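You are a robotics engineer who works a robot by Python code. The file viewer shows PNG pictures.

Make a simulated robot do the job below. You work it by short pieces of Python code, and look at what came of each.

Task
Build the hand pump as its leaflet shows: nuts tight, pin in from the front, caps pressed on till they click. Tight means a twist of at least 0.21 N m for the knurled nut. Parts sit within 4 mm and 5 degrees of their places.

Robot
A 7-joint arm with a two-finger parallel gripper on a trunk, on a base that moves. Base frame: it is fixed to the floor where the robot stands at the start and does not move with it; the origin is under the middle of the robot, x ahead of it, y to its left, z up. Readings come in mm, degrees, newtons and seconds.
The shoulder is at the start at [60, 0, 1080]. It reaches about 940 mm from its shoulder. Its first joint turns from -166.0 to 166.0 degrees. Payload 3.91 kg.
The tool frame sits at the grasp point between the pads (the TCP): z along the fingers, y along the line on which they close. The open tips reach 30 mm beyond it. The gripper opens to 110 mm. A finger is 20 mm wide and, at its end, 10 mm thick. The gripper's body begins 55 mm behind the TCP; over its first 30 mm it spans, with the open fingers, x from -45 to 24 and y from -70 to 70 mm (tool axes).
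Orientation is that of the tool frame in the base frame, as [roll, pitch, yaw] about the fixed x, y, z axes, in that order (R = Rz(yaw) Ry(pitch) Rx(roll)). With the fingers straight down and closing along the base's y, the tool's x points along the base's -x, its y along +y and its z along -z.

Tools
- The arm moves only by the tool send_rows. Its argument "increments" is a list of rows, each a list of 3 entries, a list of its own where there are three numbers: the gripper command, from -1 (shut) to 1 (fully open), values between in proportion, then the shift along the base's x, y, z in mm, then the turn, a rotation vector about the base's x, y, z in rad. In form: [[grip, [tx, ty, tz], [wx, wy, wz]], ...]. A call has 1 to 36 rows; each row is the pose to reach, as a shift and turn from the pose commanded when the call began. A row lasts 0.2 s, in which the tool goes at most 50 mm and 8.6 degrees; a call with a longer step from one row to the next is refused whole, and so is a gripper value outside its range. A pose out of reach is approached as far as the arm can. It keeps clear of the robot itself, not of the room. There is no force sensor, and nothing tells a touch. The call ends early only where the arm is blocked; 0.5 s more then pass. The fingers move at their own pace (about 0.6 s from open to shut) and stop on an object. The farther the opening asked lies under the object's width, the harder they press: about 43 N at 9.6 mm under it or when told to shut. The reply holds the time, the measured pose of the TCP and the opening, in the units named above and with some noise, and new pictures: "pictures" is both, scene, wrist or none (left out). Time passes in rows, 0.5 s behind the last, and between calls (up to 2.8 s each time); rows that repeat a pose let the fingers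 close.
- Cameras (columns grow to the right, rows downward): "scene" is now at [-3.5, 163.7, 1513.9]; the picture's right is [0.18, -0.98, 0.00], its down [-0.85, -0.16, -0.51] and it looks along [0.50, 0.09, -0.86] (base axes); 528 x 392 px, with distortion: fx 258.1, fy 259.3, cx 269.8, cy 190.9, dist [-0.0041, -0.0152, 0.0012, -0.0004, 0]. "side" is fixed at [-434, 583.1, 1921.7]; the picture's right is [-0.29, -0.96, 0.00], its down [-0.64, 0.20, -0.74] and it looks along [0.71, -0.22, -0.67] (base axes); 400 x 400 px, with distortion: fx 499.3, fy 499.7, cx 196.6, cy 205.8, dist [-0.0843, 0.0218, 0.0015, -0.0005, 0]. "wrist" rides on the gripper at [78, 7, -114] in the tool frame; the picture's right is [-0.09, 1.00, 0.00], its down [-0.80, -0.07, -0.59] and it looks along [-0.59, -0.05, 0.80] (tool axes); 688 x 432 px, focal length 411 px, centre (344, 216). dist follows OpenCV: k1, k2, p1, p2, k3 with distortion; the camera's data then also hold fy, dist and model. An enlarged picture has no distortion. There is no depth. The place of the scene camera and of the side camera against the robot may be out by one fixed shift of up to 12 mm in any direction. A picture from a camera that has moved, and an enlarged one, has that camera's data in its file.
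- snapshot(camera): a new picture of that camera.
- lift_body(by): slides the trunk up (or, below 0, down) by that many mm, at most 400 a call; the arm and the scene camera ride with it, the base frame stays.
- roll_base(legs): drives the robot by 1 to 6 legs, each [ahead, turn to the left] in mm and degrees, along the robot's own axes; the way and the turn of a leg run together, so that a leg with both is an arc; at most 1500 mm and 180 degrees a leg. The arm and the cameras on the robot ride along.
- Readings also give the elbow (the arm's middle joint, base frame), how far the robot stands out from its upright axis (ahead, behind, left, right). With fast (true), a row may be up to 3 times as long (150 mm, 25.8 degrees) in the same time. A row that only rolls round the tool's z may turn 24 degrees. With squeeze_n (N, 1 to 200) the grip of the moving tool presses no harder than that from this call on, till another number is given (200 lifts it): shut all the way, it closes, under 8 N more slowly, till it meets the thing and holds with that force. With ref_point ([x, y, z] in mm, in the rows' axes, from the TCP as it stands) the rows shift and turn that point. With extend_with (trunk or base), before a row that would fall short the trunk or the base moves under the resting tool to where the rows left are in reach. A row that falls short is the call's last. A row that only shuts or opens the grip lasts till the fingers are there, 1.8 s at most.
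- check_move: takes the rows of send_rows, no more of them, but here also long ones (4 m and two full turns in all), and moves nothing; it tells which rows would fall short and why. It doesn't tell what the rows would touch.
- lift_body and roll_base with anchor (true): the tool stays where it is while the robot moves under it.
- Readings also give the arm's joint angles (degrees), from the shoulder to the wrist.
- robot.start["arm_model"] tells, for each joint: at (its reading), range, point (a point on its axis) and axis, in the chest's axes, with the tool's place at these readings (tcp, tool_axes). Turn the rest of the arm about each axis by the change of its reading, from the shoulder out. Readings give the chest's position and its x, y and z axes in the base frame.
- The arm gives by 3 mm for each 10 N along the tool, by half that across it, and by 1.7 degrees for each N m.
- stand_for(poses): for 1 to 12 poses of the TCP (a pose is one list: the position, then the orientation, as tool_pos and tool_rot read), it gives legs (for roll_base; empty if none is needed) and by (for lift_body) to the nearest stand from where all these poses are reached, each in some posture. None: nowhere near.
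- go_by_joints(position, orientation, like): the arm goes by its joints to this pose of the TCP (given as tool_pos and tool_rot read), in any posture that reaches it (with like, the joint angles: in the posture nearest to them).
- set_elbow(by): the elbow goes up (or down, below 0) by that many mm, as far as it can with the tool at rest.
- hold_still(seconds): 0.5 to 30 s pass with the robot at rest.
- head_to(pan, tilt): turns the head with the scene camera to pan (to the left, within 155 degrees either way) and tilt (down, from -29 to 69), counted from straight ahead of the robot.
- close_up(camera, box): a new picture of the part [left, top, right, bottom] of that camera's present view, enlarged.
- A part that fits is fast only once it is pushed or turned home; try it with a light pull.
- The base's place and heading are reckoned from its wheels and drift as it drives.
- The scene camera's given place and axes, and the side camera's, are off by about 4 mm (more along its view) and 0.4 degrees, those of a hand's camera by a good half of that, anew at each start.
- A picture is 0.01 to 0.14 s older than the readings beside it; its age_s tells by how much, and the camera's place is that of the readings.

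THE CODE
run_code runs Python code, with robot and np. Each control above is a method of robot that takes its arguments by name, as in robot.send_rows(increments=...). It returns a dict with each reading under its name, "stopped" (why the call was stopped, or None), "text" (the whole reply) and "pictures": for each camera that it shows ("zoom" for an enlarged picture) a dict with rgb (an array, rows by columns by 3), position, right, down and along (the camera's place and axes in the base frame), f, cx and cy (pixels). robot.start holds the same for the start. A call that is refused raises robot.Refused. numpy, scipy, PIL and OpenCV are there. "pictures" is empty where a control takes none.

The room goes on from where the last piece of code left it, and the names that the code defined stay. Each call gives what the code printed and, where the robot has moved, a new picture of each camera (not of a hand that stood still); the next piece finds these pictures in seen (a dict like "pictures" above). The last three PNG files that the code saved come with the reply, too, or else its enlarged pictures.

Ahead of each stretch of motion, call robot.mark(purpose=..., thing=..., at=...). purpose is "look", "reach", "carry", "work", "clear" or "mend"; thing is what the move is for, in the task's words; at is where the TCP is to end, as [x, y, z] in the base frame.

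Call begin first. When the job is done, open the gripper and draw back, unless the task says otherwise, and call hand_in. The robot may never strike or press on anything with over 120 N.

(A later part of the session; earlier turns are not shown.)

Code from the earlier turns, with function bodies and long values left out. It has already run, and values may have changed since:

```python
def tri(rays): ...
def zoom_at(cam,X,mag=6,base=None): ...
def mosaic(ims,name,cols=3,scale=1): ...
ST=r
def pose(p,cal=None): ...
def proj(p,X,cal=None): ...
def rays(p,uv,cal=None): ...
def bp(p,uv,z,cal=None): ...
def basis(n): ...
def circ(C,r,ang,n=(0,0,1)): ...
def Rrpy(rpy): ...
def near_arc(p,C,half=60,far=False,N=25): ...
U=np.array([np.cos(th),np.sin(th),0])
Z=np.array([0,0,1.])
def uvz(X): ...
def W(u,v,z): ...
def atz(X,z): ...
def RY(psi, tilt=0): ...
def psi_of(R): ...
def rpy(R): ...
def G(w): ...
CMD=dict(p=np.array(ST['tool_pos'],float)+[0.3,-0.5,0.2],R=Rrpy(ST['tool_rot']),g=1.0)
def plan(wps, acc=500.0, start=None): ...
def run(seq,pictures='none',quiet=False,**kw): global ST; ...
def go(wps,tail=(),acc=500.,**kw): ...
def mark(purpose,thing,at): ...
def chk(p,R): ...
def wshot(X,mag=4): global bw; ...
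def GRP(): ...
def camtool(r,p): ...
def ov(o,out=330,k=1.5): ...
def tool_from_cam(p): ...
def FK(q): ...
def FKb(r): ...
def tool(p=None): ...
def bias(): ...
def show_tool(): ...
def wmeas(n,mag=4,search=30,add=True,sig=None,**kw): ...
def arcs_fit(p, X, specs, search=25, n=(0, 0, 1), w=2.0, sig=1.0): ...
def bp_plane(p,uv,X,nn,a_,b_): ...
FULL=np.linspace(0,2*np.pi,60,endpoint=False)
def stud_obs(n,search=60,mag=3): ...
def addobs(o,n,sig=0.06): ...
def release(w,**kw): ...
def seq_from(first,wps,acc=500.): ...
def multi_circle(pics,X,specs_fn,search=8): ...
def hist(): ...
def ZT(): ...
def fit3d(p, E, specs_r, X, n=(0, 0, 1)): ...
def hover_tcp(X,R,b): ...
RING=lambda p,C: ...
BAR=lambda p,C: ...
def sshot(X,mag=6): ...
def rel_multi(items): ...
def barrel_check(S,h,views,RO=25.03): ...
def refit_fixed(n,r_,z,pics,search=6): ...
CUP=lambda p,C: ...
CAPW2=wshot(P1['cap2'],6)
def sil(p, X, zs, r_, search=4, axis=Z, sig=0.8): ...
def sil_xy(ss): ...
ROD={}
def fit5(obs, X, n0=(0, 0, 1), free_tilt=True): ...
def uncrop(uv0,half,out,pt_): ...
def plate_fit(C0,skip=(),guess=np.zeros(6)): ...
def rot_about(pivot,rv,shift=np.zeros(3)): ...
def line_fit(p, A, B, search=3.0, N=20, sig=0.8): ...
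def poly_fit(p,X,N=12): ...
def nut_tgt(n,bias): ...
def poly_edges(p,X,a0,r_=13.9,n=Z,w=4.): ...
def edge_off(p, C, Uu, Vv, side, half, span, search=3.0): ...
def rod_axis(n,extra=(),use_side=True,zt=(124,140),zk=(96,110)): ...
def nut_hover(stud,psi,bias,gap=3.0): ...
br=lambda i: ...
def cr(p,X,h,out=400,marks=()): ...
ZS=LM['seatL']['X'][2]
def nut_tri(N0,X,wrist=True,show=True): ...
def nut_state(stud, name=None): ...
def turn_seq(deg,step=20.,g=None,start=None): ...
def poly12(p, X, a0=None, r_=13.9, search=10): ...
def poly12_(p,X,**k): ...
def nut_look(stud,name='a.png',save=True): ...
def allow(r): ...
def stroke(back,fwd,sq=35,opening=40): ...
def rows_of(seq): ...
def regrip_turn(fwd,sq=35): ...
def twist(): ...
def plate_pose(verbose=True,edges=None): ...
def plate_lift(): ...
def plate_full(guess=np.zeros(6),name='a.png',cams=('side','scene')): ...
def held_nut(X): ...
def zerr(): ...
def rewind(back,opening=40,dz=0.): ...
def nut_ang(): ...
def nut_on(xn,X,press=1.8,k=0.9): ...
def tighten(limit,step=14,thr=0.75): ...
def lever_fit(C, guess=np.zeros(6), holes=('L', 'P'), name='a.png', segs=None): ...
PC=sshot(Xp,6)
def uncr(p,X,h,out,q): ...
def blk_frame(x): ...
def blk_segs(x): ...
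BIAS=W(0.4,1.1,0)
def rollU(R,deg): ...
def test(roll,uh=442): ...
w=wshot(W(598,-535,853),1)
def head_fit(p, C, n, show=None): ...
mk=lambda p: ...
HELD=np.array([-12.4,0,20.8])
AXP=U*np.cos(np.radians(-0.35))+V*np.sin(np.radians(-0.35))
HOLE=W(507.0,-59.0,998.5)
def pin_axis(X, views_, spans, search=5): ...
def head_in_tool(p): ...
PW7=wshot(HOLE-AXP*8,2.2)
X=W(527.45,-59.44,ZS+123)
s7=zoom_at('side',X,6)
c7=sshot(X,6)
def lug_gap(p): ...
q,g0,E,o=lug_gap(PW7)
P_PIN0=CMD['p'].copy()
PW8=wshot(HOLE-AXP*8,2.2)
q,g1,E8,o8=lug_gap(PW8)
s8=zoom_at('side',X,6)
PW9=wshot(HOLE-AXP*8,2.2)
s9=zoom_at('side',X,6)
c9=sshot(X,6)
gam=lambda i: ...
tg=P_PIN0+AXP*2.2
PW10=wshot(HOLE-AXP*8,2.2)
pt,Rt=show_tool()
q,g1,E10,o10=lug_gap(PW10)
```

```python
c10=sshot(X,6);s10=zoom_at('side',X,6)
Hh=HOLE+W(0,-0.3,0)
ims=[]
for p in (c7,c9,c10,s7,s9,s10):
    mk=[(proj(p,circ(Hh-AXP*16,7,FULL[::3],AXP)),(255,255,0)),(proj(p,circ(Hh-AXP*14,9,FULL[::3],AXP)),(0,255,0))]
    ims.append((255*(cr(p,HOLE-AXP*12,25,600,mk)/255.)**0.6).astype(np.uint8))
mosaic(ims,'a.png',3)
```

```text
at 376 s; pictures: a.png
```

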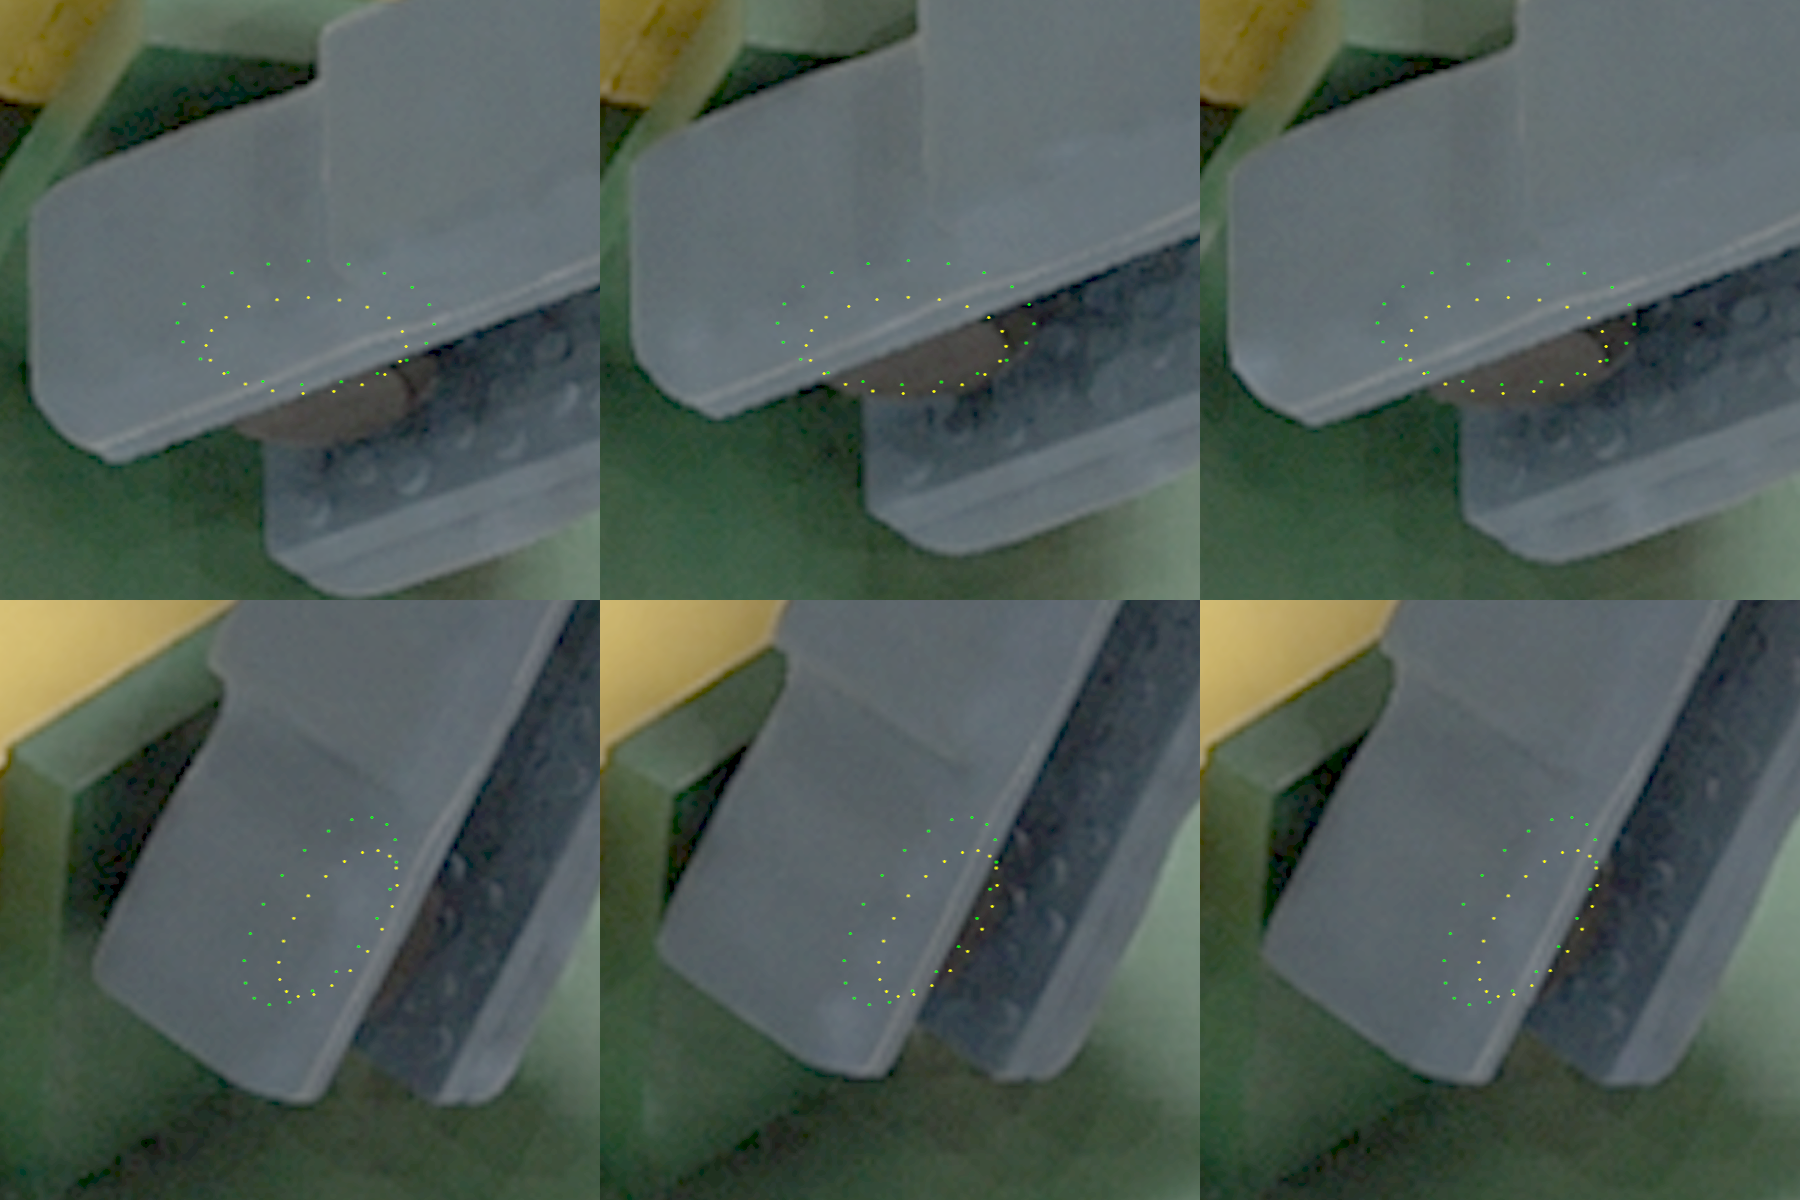

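```python
tg=P_PIN0+AXP*0.7
mark('work','pin',tg)
go([dict(p=tg,v=10)])
PW11=wshot(HOLE-AXP*8,2.2);pt,Rt=show_tool()
q,g1,E11,o11=lug_gap(PW11);print('after',q,g1,'gap by pose',(HOLE-(pt+Rt@q))@AXP)
mosaic([gam(cr(p,tool(p)[0]+tool(p)[1]@HELD,22,600)) for p in (PW9,PW10,PW11)],'a.png',3)
```

```text
rows 1 t 376.3 uvz [ 492.43  -69.16 1015.3 ] err [ 1.   -0.98 -0.24] [-0.1   0.2   0.02] w 16.5 j [-78.3, -32.3, -93.5, 139.2, -0.3, 47.0, -12.7] chest 1078.6
tool [ 491.61  -71.35 1015.46] cmd-tool [-0.18  3.17  0.08] rot err [0.07 0.11 0.07]
after [-12.08  -0.19  20.8 ] 3.3144210675391124 gap by pose 3.2836350410672326
at 376 s; pictures: scene, wrist, side, a.png
```

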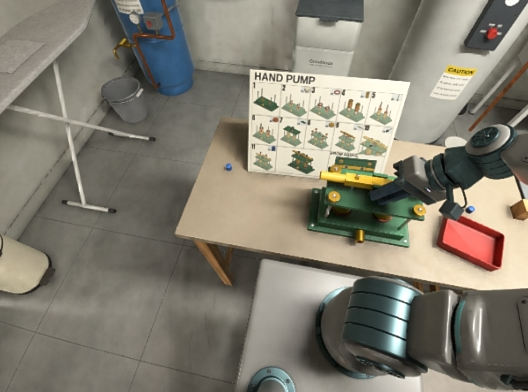

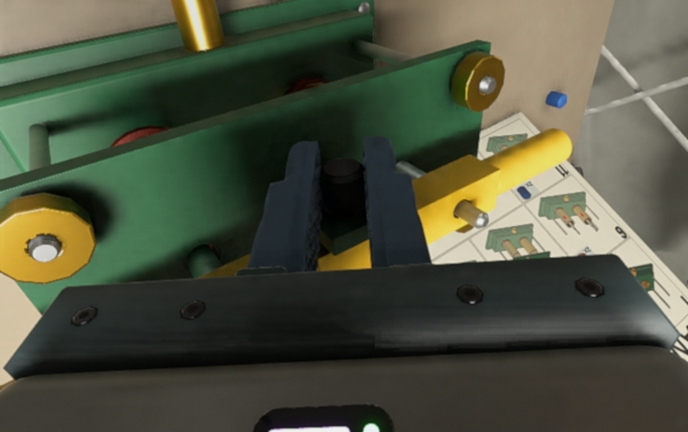

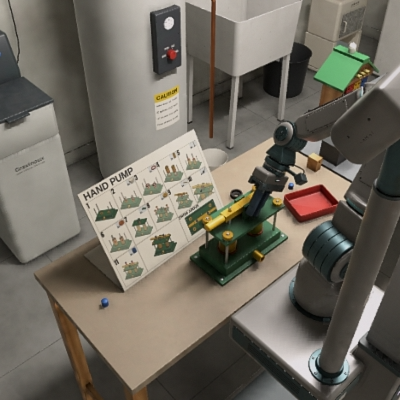

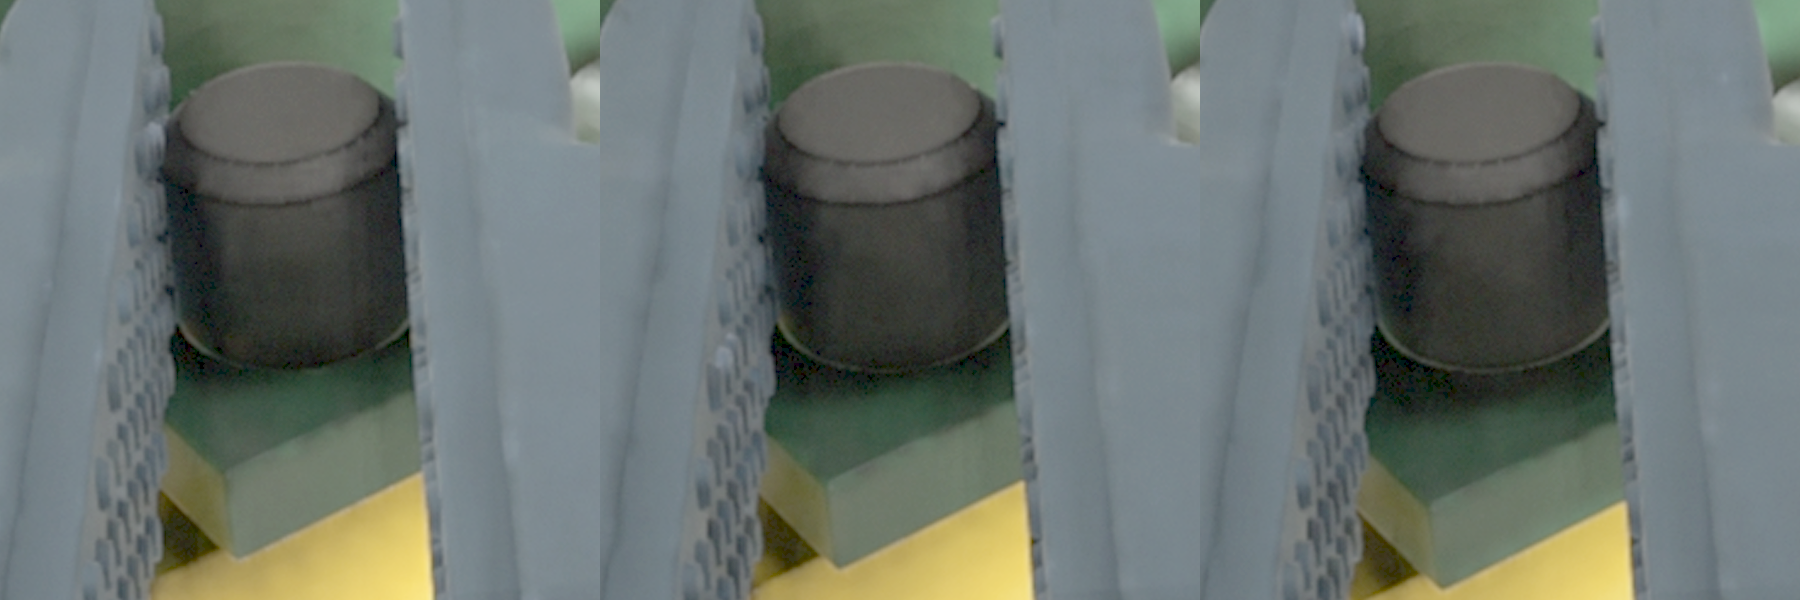

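```python
tg=P_PIN0+AXP*4.4
mark('work','pin',tg)
go([dict(p=tg,v=10)])
PW12=wshot(HOLE-AXP*8,2.2);pt,Rt=show_tool()
q,g1,E12,o12=lug_gap(PW12);print('after',q,g1,'gap by pose',(HOLE-(pt+Rt@q))@AXP)
Xc=W(611,-390.5,834)
cs=zoom_at('side',Xc,6)
cviews=[cs,PC,CAPW2,w]
for p in cviews: print(p.get('grp'),uvz(pose(p)[0]))
mosaic([cr(p,Xc-Z*5,22,450,[(proj(p,circ(Xc,8.5,FULL[::2])),(255,0,255)),(proj(p,circ(atz(Xc,819.3),8.5,FULL[::2])),(0,255,0))]) for p in cviews],'a.png',4)
```

```text
rows 2 t 377.0 uvz [ 495.12  -69.26 1015.3 ] err [-0.01 -1.06 -0.24] [0.   0.2  0.22] w 16.5 j [-79.2, -32.4, -94.0, 138.7, -0.3, 47.1, -12.5] chest 1078.6
tool [ 494.1   -70.72 1014.77] cmd-tool [1.03 2.52 0.78] rot err [0.13 0.3  0.09]
after [-12.04  -0.19  20.8 ] -0.08366509327228122 gap by pose 0.9056170122220771
None [-145.68  710.15 1920.6 ]
scene1 [ 160.54  131.04 1509.51]
w35 [ 552.18 -446.47  969.68]
w137 [ 513.7  -527.09 1017.79]
at 377 s; pictures: scene, wrist, side, a.png
```

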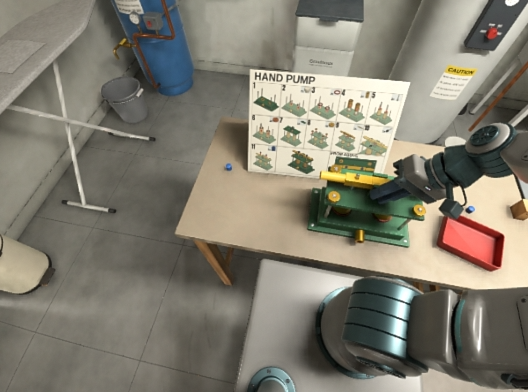

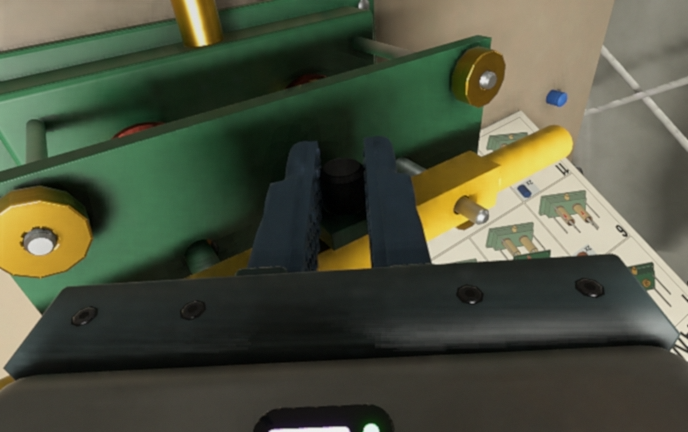

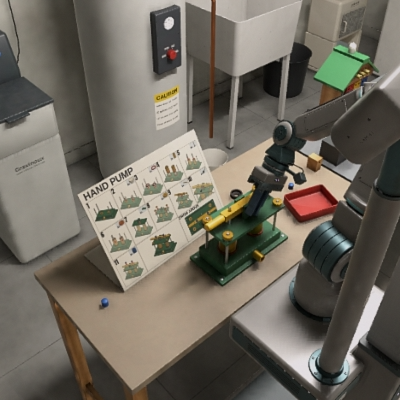

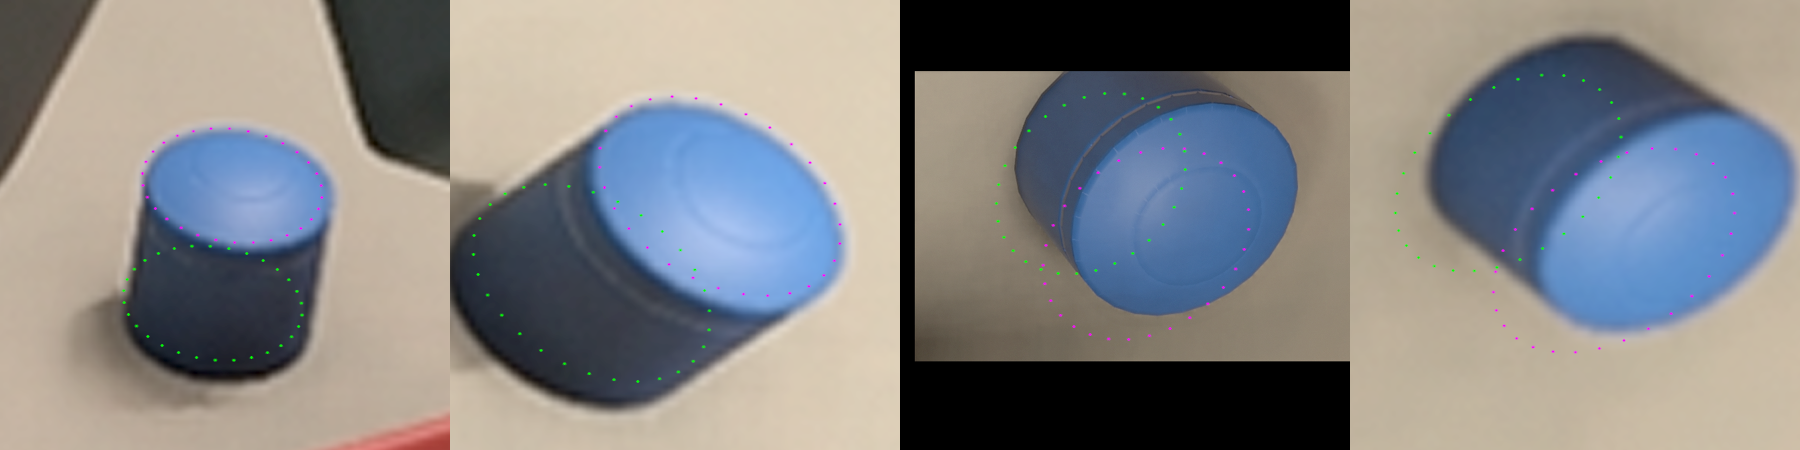

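```python
def r1(p,uv):
    o,d=rays(p,np.array(uv)[None]);return o,d[0]
Xc=W(609.2,-389.2,835.8)
for it in range(2):
    ob=[arcs_fit(p,Xc,[(9.,0,FULL)],se,w=ww) for p,se,ww in zip(cviews,(6,8,50,8),(2,2,6,2))]
    Xc,res=tri([r1(o['p'],o['uv']) for o in ob]);print(uvz(Xc),np.round(res,2),[round(o['rms'],2) for o in ob])
CAP2=Xc.copy()
mosaic([cr(o['p'],Xc-Z*5,25,450,[(o['E'],(255,0,255)),(proj(o['p'],circ(o['C']-Z*16,9,FULL[::2])),(0,255,0))]) for o in ob],'a.png',4)
```

```text
[ 608.26 -388.47  835.84] [0.48 0.34 0.69 0.19] [0.11, 0.08, 0.04, 0.18]
[ 608.25 -388.43  835.92] [0.44 0.31 0.71 0.08] [0.11, 0.08, 0.03, 0.24]
at 377 s; pictures: a.png
```

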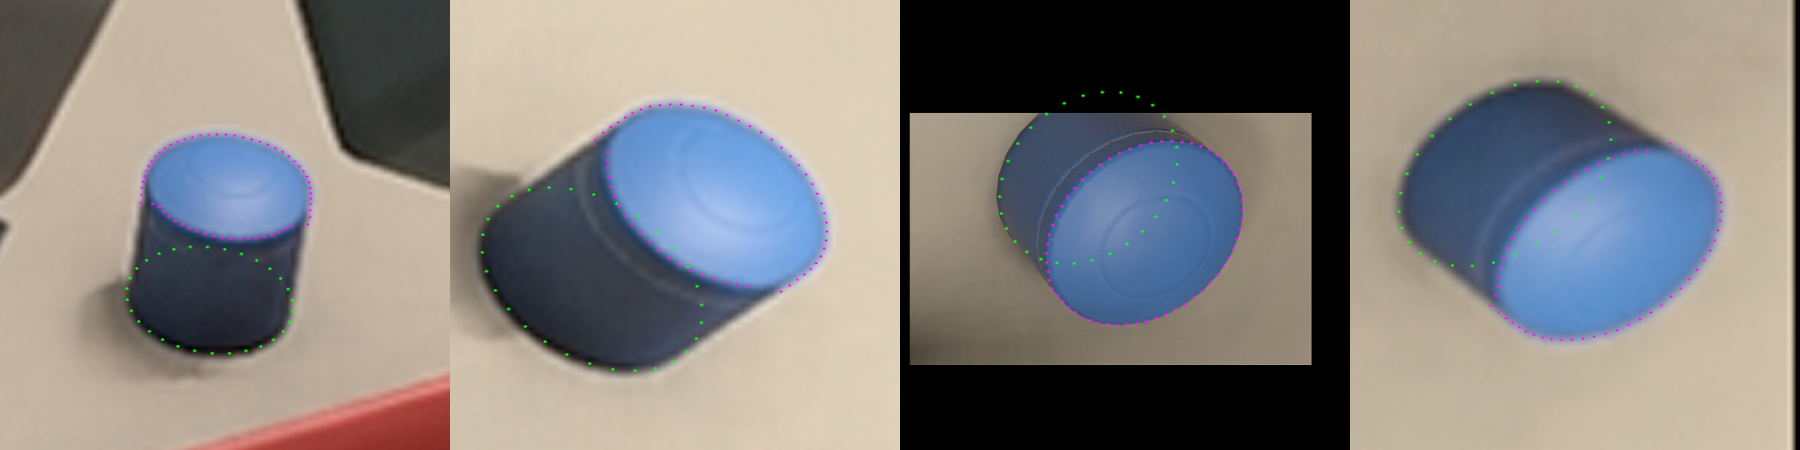

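```python
RC=RY(180)
CG=atz(CAP2,853.0)+BIAS
p0=CMD['p'].copy();up=-CMD['R'][:,2]
wps=[dict(p=p0+up*45-U*6,r=20,v=150),dict(p=W(525,-215,1085),R=RC,r=80),dict(p=atz(CG,985),g=G(34),r=70),dict(p=atz(CG,882),v=170)]
st=dict(CMD);st['g']=G(32)
seq=plan(wps,start=st)
for g_,x_,R_ in seq: print(np.round(uvz(x_+R_@[0,0,30])),end=' ')
t=robot.check_move(increments=rows_of(release(32)+seq))['text'];print(t)
if t.startswith('every'):
    mark('clear','pin',wps[0]['p']);run(release(32))
    mark('reach','blue cap',CG);run(seq)
    X=W(527.45,-59.44,ZS+123)
    LS2=zoom_at('side',X,6);LC2=sshot(X,6);CW=wshot(CAP2,3);show_tool()
    mosaic([LS2,LC2],'a.png',cols=2,scale=1.8)
```

```text
[494. -57. 998.] [ 491.  -72. 1020.] [ 494.  -95. 1031.] [ 503. -128. 1037.] [ 511. -162. 1043.] [ 522. -196. 1044.] [ 535. -233. 1038.] [ 552. -271. 1022.] [ 569. -306. 1002.] [ 587. -342.  981.] [ 600. -370.  952.] [ 606. -383.  922.] [ 609. -387.  889.] [ 609. -387.  861.] [ 609. -387.  852.] every row is in reach
rows 1 t 377.6 uvz [ 495.26  -69.44 1015.3 ] err [ 0.13 -1.23 -0.24] [-0.1   0.3   0.02] w 32.4 j [-79.2, -32.4, -94.1, 138.7, -0.3, 47.1, -12.5] chest 1078.5
rows 15 t 381.1 uvz [ 609.76 -388.43  881.7 ] err [ 1.12 -1.1  -0.3 ] [0.3  0.   0.17] w 33.4 j [-101.8, -54.8, -128.1, 100.5, -53.4, 53.1, -2.8] chest 1079.6
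tool [ 608.62 -389.31  881.63] cmd-tool [0.02 1.98 0.37] rot err [0.23 0.09 0.05]
at 381 s; pictures: scene, wrist, side, a.png
```

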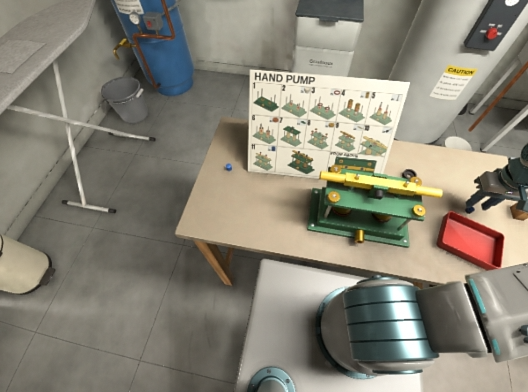

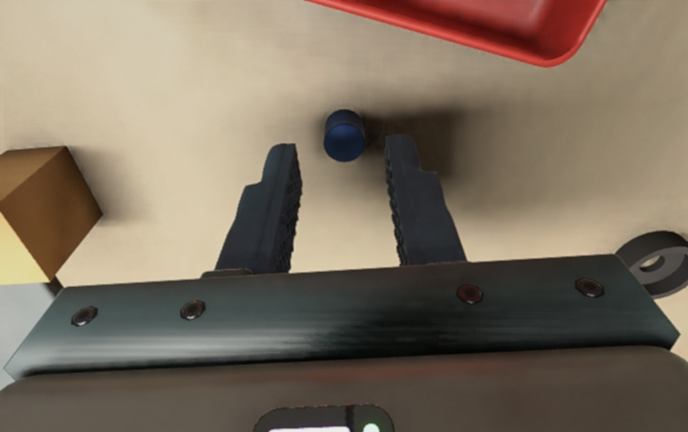

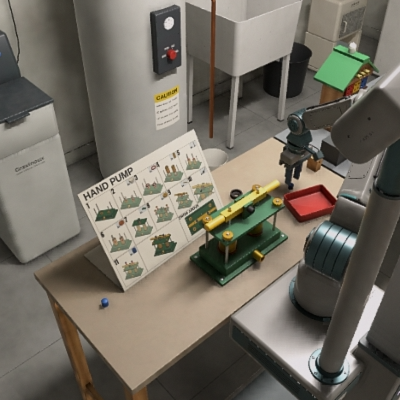

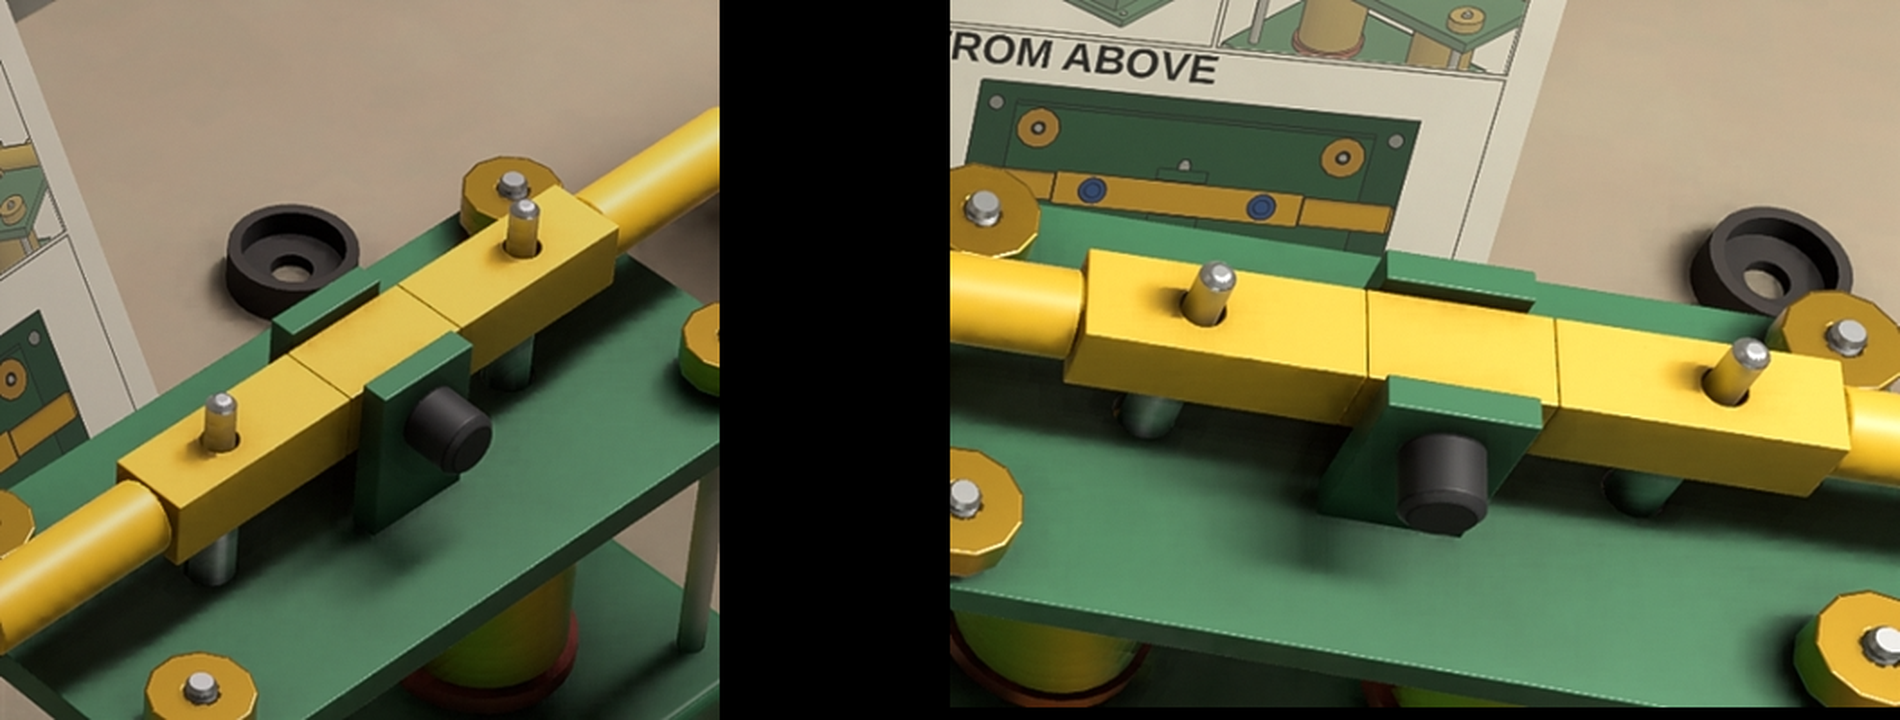

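```python
ims=[]
for p in (LS2,LC2):
    o_,_=pose(p);a_,b_=basis(AXP);vd=o_-HOLE;a0=np.arctan2(vd@b_,vd@a_);near=a0+np.radians(np.linspace(-70,70,24))
    o=arcs_fit(p,HOLE-AXP*16.4,[(7.,0,FULL),(9.,2,near),(9.,16,near)],5,n=AXP,w=1.5,sig=0.8);ims.append(o)
x,res=tri([r1(o['p'],o['uv']) for o in ims]);print('pin head face',uvz(x-HOLE),res)
ims=[cr(o['p'],HOLE-AXP*8,22,400,[(o['E'],(255,0,255))]) for o in ims]
TIP={}
for n,v in (('L',-4.5),('R',-115)):
    T=W(527.3,v,ZS+145.3)
    ss=[sil(p,T,np.linspace(-10,-3,10),3.95,2.5) for p in (LS2,LC2)];xy,e=sil_xy(ss)
    ob=[arcs_fit(p,atz(xy,T[2]),[(2.,0,FULL),(3.95,-2,near_arc(p,T,70))],4,w=1.2,sig=0.7) for p in (LS2,LC2)]
    x,res=tri([r1(o['p'],o['uv']) for o in ob]);print(n,'sil',uvz(xy),[round(s['r'],2) for s in ss],'tip',uvz(x),np.round(res,2),uvz(ROD[n+'thin']))
    TIP[n]=x
    ims+=[cr(o['p'],T-Z*5,14,400,[(o['E'],(255,0,255)),(s['E'],(0,255,0))]) for o,s in zip(ob,ss)]
o=arcs_fit(CW,CAP2,[(9.,0,FULL),(9.,-16,near_arc(CW,CAP2,70))],25,w=3);pt,Rt=tool(CW)
x3,rm=fit3d(CW,o['E'],[(9.,0),(9.,-16)],o['C'])
print('cap',uvz(o['C']),uvz(x3),'rel',uvz(o['C']-pt),uvz(x3-pt))
ims.append(cr(CW,CAP2-Z*6,18,400,[(o['E'],(255,0,255))]))
mosaic(ims,'a.png',4)
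```

```text
pin head face [-16.91   0.11  -1.45] [np.float64(0.08916381728170707), np.float64(0.08916381728167844)]
L sil [ 526.65   -4.29 1014.62] [np.float64(3.97), np.float64(3.98)] tip [ 526.95   -4.96 1022.03] [0.21 0.21] [ 527.4    -4.52 1007.82]
R sil [ 526.87 -114.22 1014.62] [np.float64(3.92), np.float64(3.98)] tip [ 527.43 -115.22 1022.22] [0.18 0.18] [ 527.79 -114.95 1007.82]
cap [ 607.85 -388.53  835.92] [ 607.96 -388.55  835.7 ] rel [ -0.77   0.78 -45.71] [ -0.67   0.76 -45.93]
at 381 s; pictures: a.png
```

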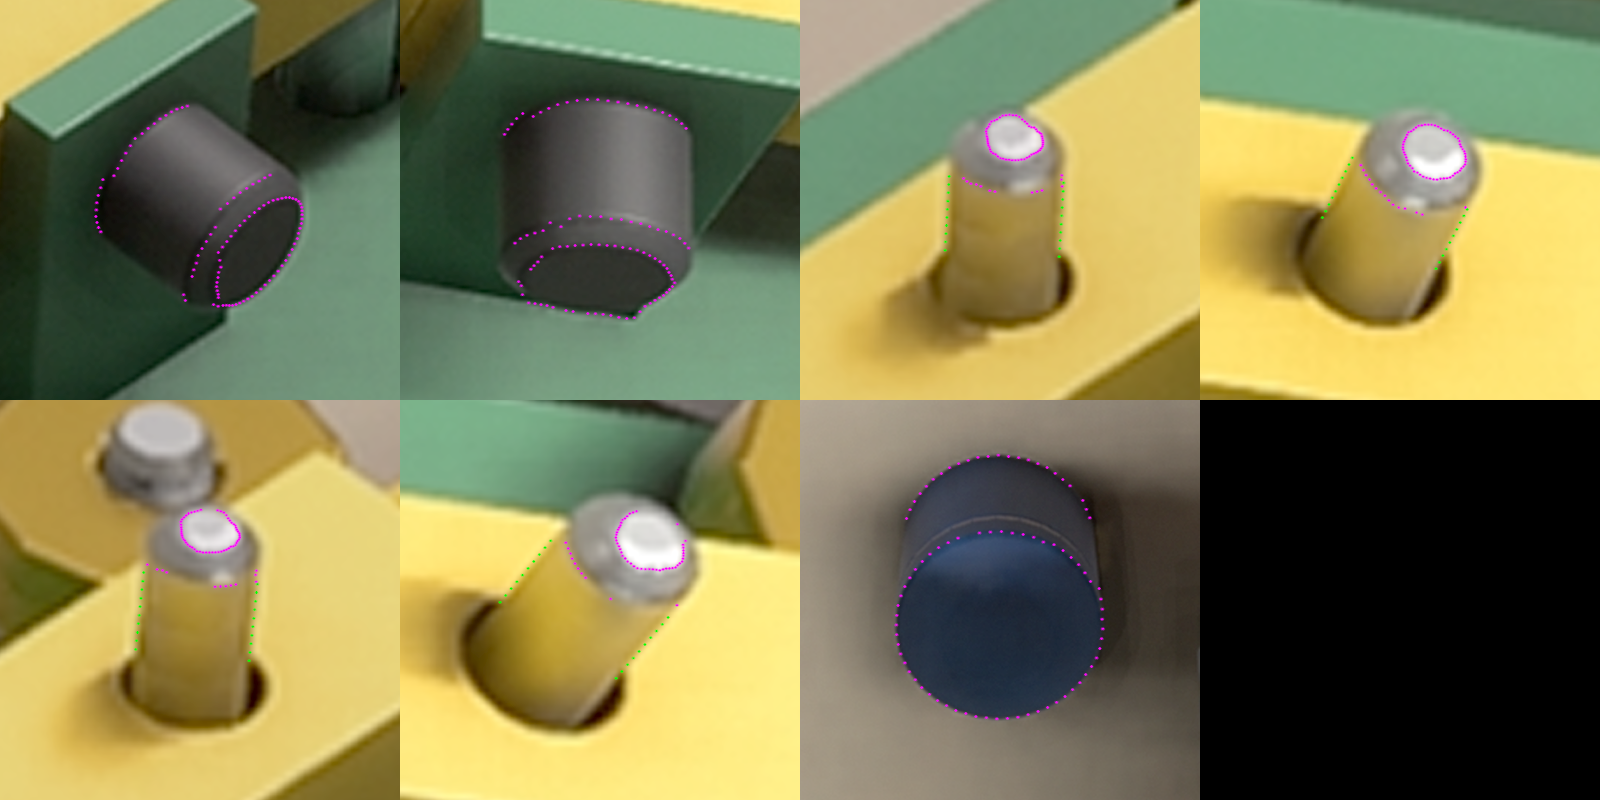

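```python
tg=CMD['p']+W(-0.6,0.7,-28.6)
mark('reach','blue cap',tg)
go([dict(p=tg,g=G(28),v=100)],tail=[-1],squeeze_n=42)
def cap_in_tool(p,zr=17.2,se=20):
    pt,Rt=tool(p);C=pt+Rt@[0,0,zr];n=-Rt[:,2]
    a0=near_arc(p,C,55)
    o=arcs_fit(p,C,[(9.,0,a0),(9.,0,near_arc(p,C,55,True)),(9.,-16,a0)],se,w=3,sig=1.2)
    x3,rm=fit3d(p,o['E'],[(9.,0),(9.,-16)],o['C'])
    return Rt.T@(o['C']-pt),Rt.T@(x3-pt),o
CW2=wshot(CAP2-Z*5,3.5);pt,Rt=show_tool()
q,q3,o=cap_in_tool(CW2);print(q,q3,o['rms'],'z from bench',pt[2]-CAP2[2],ST['tool_pos'][2]-CAP2[2],CMD['p'][2]-CAP2[2])
mosaic([cr(CW2,CAP2-Z*5,22,600,[(o['E'],(255,0,255))]),cr(zoom_at('side',CAP2,6),CAP2,35,600),cr(sshot(CAP2),CAP2,35,600)],'a.png',3)
```

```text
rows 4 t 382.5 uvz [ 606.89 -388.24  853.  ] err [-1.16 -1.61 -0.4 ] [ 0.1   0.1  -0.03] w 16.8 j [-102.3, -58.1, -129.2, 100.5, -57.1, 51.5, -0.6] chest 1079.6
tool [ 607.06 -389.53  852.49] cmd-tool [0.99 2.9  0.91] rot err [ 0.27  0.11 -0.02]
[-0.92 -0.19 17.2 ] [-1.3  -0.22 17.79] 0.05255105633691848 z from bench 16.575618088321903 17.081376534446918 17.481376534446895
at 383 s; pictures: scene, wrist, side, a.png
```

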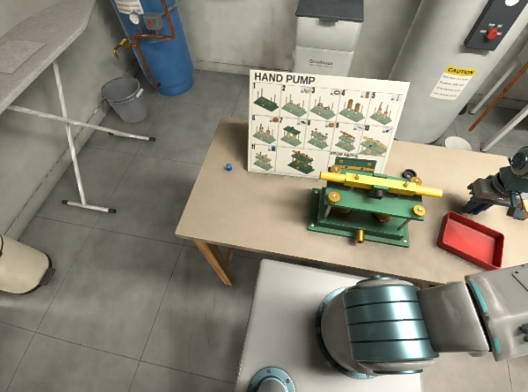

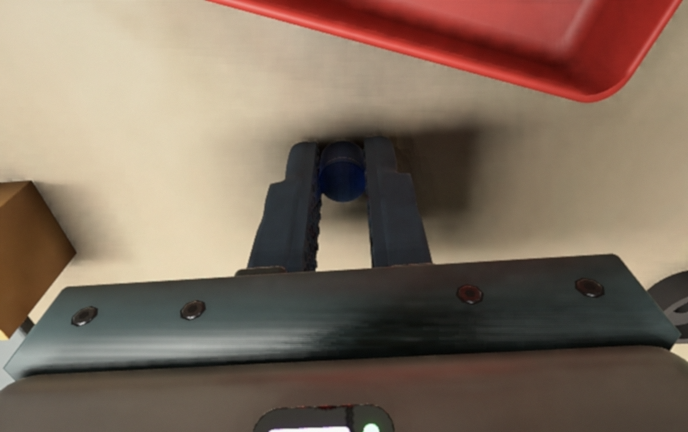

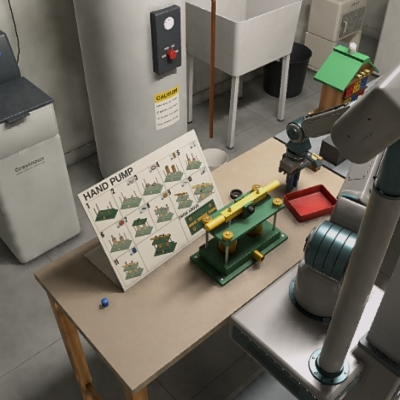

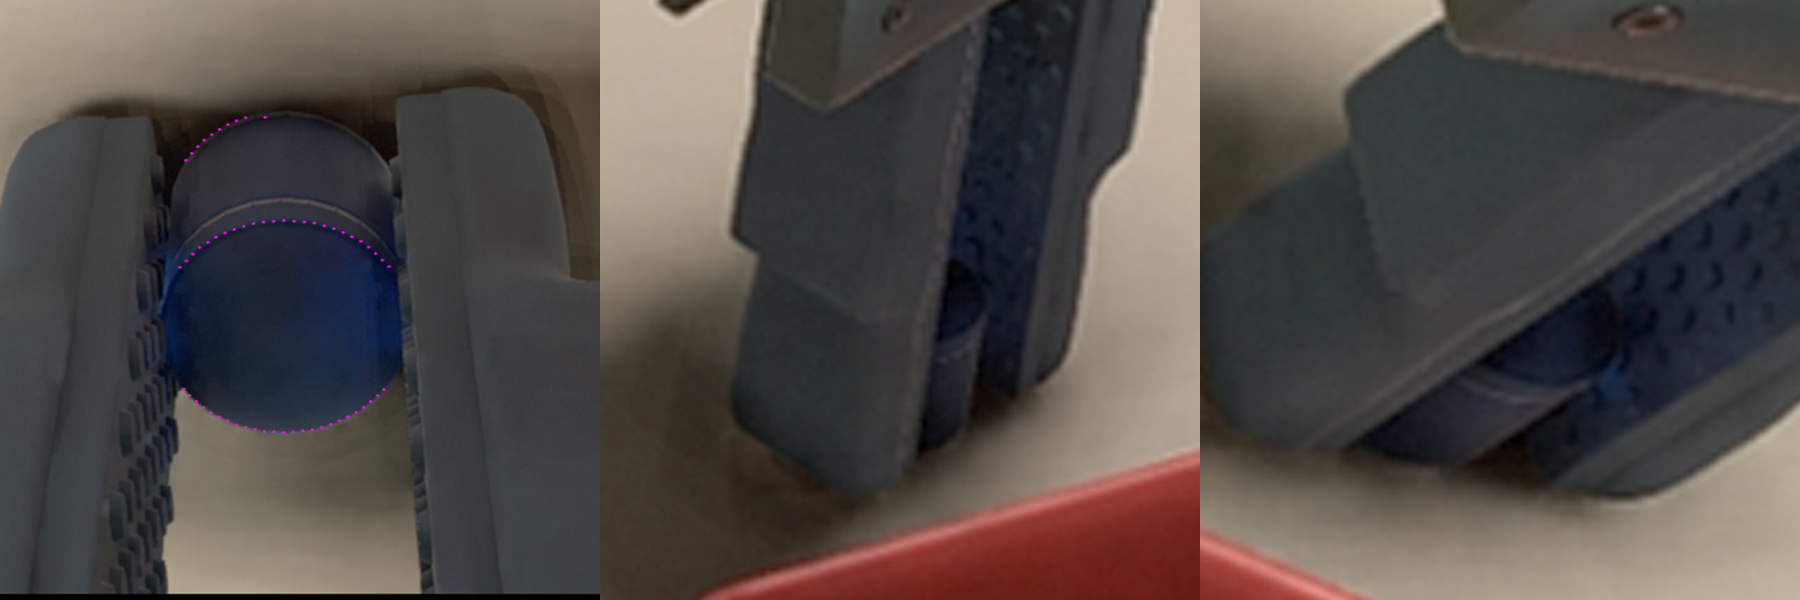

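```python
HELD=np.array([-0.9,-0.2,33.2])
TR=W(527.15,-114.7,1021.6);TL=W(526.8,-4.6,1021.6)
BIAS=W(0.3,1.7,0.3)
hv=hover_tcp(TR+Z*25,RC,BIAS)
mark('carry','blue cap',hover_tcp(TR-Z*12,RC,BIAS))
wps=[dict(p=atz(CMD['p'],1010),r=90),dict(p=W(545,-190,1105),r=60),dict(p=hv,v=130)]
seq=plan(wps)
for g_,x_,R_ in seq: print(np.round(uvz(x_+R_@HELD)),end=' ')
t=robot.check_move(increments=rows_of(seq))['text'];print(t)
if t.startswith('every'):
    run(seq)
    CW3=wshot(TR+Z*12,2.5);pt,Rt=show_tool()
    q,q3,o=cap_in_tool(CW3);print(q,q3,o['rms'])
    s3=zoom_at('side',TR,6);c3=sshot(TR)
    mosaic([cr(CW3,TR+Z*12,30,600,[(o['E'],(255,0,255))]),cr(s3,TR+Z*12,35,600),cr(c3,TR+Z*12,35,600)],'a.png',3)
```

```text
[ 609. -387.  830.] [ 609. -387.  860.] [ 609. -386.  905.] [ 605. -375.  949.] [ 597. -349.  987.] [ 585. -313. 1012.] [ 573. -273. 1032.] [ 560. -234. 1051.] [ 549. -196. 1060.] [ 542. -171. 1061.] [ 535. -146. 1057.] [ 530. -122. 1050.] [ 527. -113. 1047.] every row is in reach
rows 13 t 385.6 uvz [ 526.55 -113.94 1079.7 ] err [-0.   -1.14 -0.4 ] [ 0.   -0.   -0.03] w 16.8 j [-67.6, -18.4, -71.7, 130.2, -20.6, 57.6, 8.4] chest 1079.2
tool [ 525.63 -114.68 1080.25] cmd-tool [ 0.92  1.88 -0.15] rot err [ 0.14  0.01 -0.01]
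[-1.   -0.12 17.2 ] [-0.6  -0.1  16.61] 0.07956932020549878
at 386 s; pictures: scene, wrist, side, a.png
```

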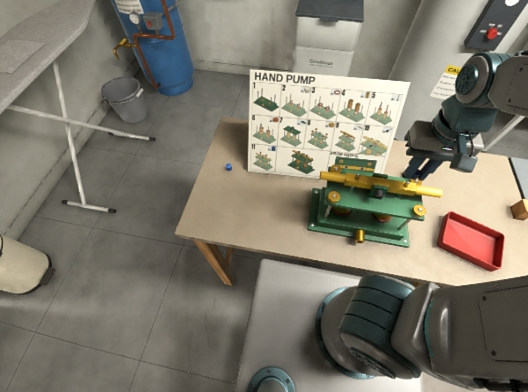

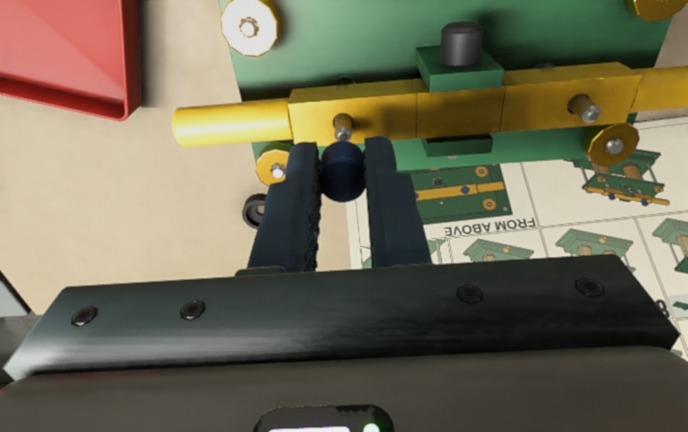

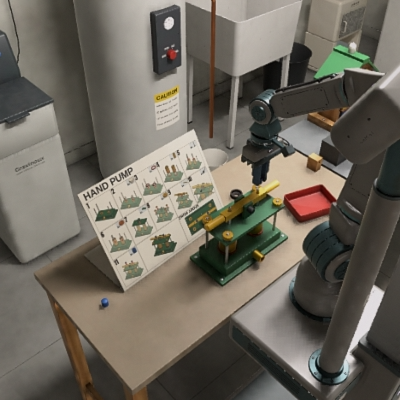

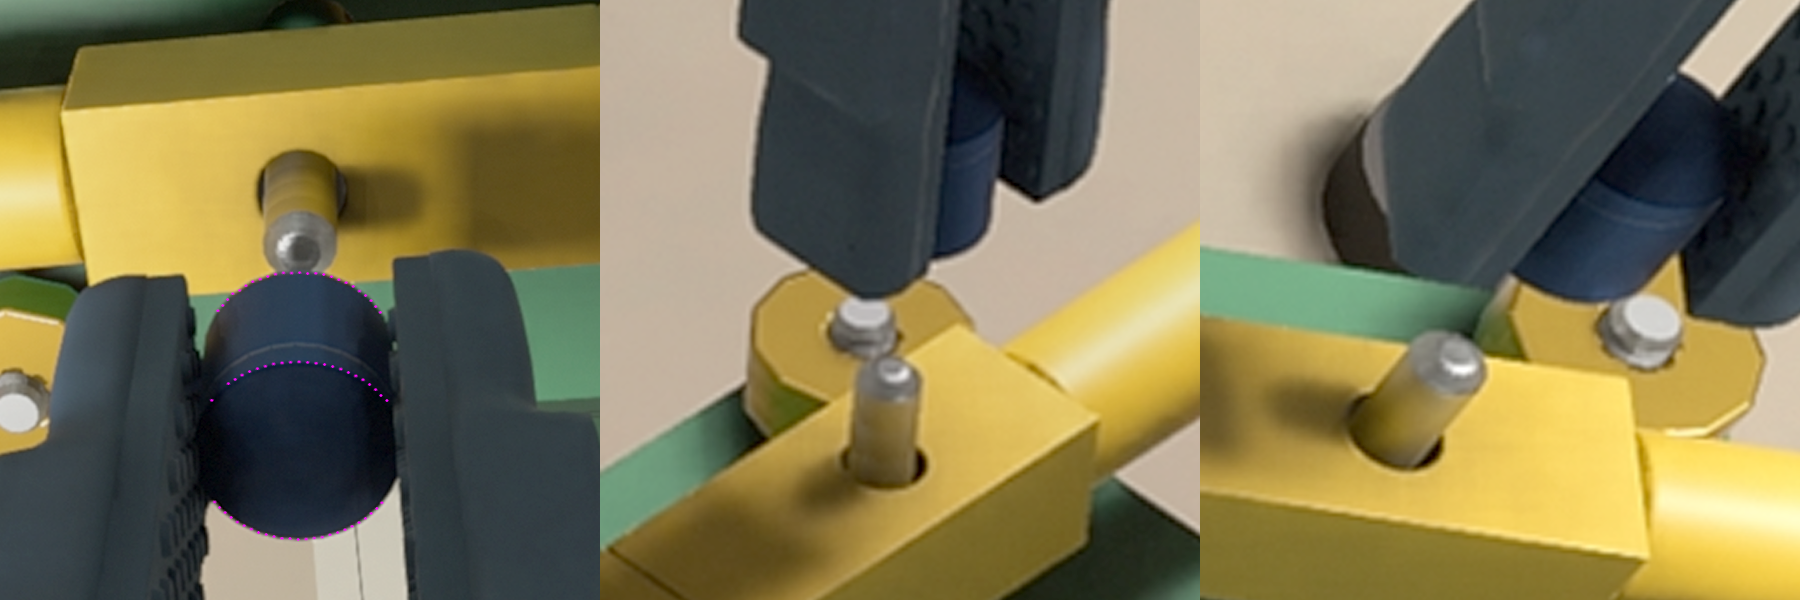

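```python
def vis_angles(p,C,dz,ang):
    # keep the rim points that the near finger does not hide
    pt,Rt=TOOLNOW;o_,_=pose(p);P=circ(C+Z*dz,9.,ang);ok=[]
    for x in P:
        d=o_-x;d/=np.linalg.norm(d);Q=(x+np.outer(np.arange(0.3,60,0.5),d)-pt)@Rt
        ok.append(not np.any((np.abs(Q[:,0])<11.8)&(np.abs(Q[:,1])>7.6)&(np.abs(Q[:,1])<27)&(Q[:,2]<31.5)))
    return ang[np.array(ok)]
def cap_uv(p,C,se):
    sp=[(9.,16,near_arc(p,C,85,N=40)),(9.,0,near_arc(p,C,85,N=40)),(9.,16,near_arc(p,C,70,True,N=40))]
    sp=[(r_,dz,vis_angles(p,C,dz,a)) for r_,dz,a in sp];sp=[s for s in sp if len(s[2])>2]
    return arcs_fit(p,C,sp,se,w=3 if p['cam']=='wrist' else 1.5,sig=1.1 if p['cam']=='wrist' else 0.8)
def tip_uv(p,T,se):
    return arcs_fit(p,T,[(2.,0,FULL),(3.95,-2,near_arc(p,T,70)),(3.95,-2,near_arc(p,T,60,True))][:3 if p['cam']!='wrist' else 2],se,w=2 if p['cam']=='wrist' else 1.2,sig=0.8)
def cap_vs_tip(vs,T,tipviews=None):
    global TOOLNOW
    TOOLNOW=(CMD['p']-BIAS,CMD['R']);C=TOOLNOW[0]+TOOLNOW[1]@HELD
    oc=[cap_uv(p,C,12 if p['cam']=='wrist' else 5) for p in vs];ot=[tip_uv(p,T,12 if p['cam']=='wrist' else 4) for p in vs]
    xc,rc=tri([r1(o['p'],o['uv']) for o in oc]);xt,rt=tri([r1(o['p'],o['uv']) for o in ot])
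    print('cap',uvz(xc),np.round(rc,2),'tip',uvz(xt),np.round(rt,2),'diff',uvz(xc-xt))
    mosaic([cr(a['p'],(xc+xt)/2+Z*3,28,600,[(a['E'],(255,0,255)),(b['E'],(0,255,0))]) for a,b in zip(oc,ot)],'a.png',3)
    return xc,xt
xc,xt=cap_vs_tip([CW3,s3,c3],TR)
```

```text
cap [ 526.73 -114.89 1047.34] [0.23 0.29 0.43] tip [ 526.81 -114.72 1023.63] [0.14 0.27 0.33] diff [-0.08 -0.16 23.71]
at 386 s; pictures: a.png
```

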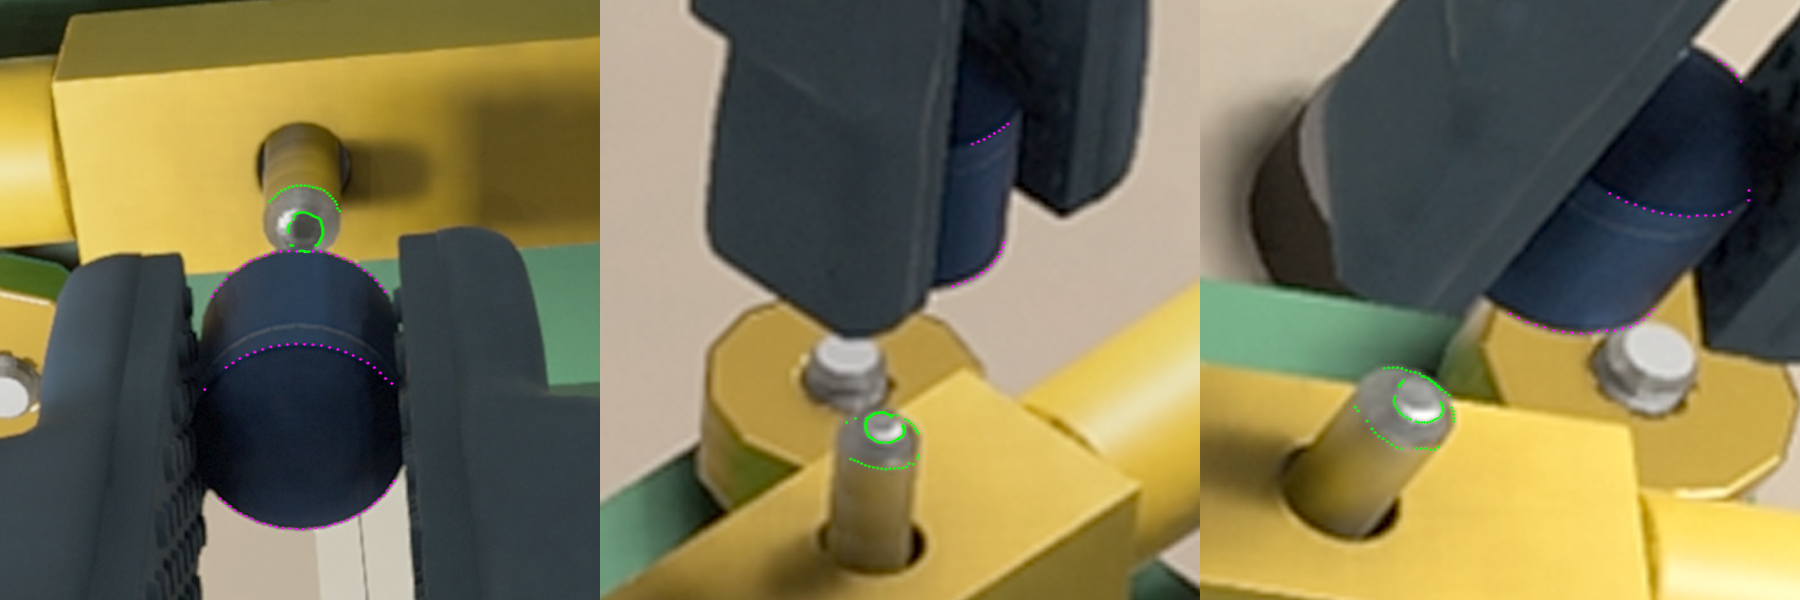

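```python
HV=CMD['p'].copy()
tg=HV+W(0.15,0.2,-29)
go([dict(p=HV+W(0.15,0.2,-19),v=70,r=0),dict(p=tg,v=20)])
def cap_state(T,name='a.png'):
    global TOOLNOW
    p=wshot(atz(T,1016),3);pt,Rt=show_tool();q,q3,o=cap_in_tool(p)
    # lever's front top edge and front bottom edge in the same picture
    TOOLNOW=(pt,Rt);s_=zoom_at('side',T,6);c_=sshot(T);C=pt+Rt@HELD
    oc=[cap_uv(v,atz(T,C[2]),6) for v in (s_,c_)];zs=[]
    for o2 in oc:
        o_,d_=r1(o2['p'],o2['uv']);t=((T-o_)[:2]@d_[:2])/(d_[:2]@d_[:2]);zs.append(o_[2]+t*d_[2])
    print('cap in tool',q,'slip up',(q[0]-Q0[0])*131/79,'foot z by fixed cams',np.round(zs,2),'by tool',C[2],'cmd',(CMD['p']-BIAS+CMD['R']@HELD)[2])
    mosaic([cr(p,atz(T,1016),25,600,[(o['E'],(255,0,255))])]+[cr(o2['p'],atz(T,1016),30,600,[(o2['E'],(255,0,255))]) for o2 in oc],name,3)
    return p,s_,c_
Q0=q.copy()
V4=cap_state(TR)
```

```text
rows 5 t 386.9 uvz [ 527.38 -112.56 1051.4 ] err [0.68 0.04 0.3 ] [ 0.1   0.1  -0.03] w 16.8 j [-74.3, -15.3, -80.7, 132.8, -19.2, 51.4, 6.3] chest 1079.2
tool [ 526.17 -113.27 1051.07] cmd-tool [0.53 0.67 0.03] rot err [ 0.2   0.14 -0.01]
cap in tool [-1.08 -0.12 17.2 ] slip up -0.1388666874975583 foot z by fixed cams [1018.64 1019.06] by tool 1017.8663578505025 cmd 1017.5999999999999
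at 387 s; pictures: scene, wrist, side, a.png
```

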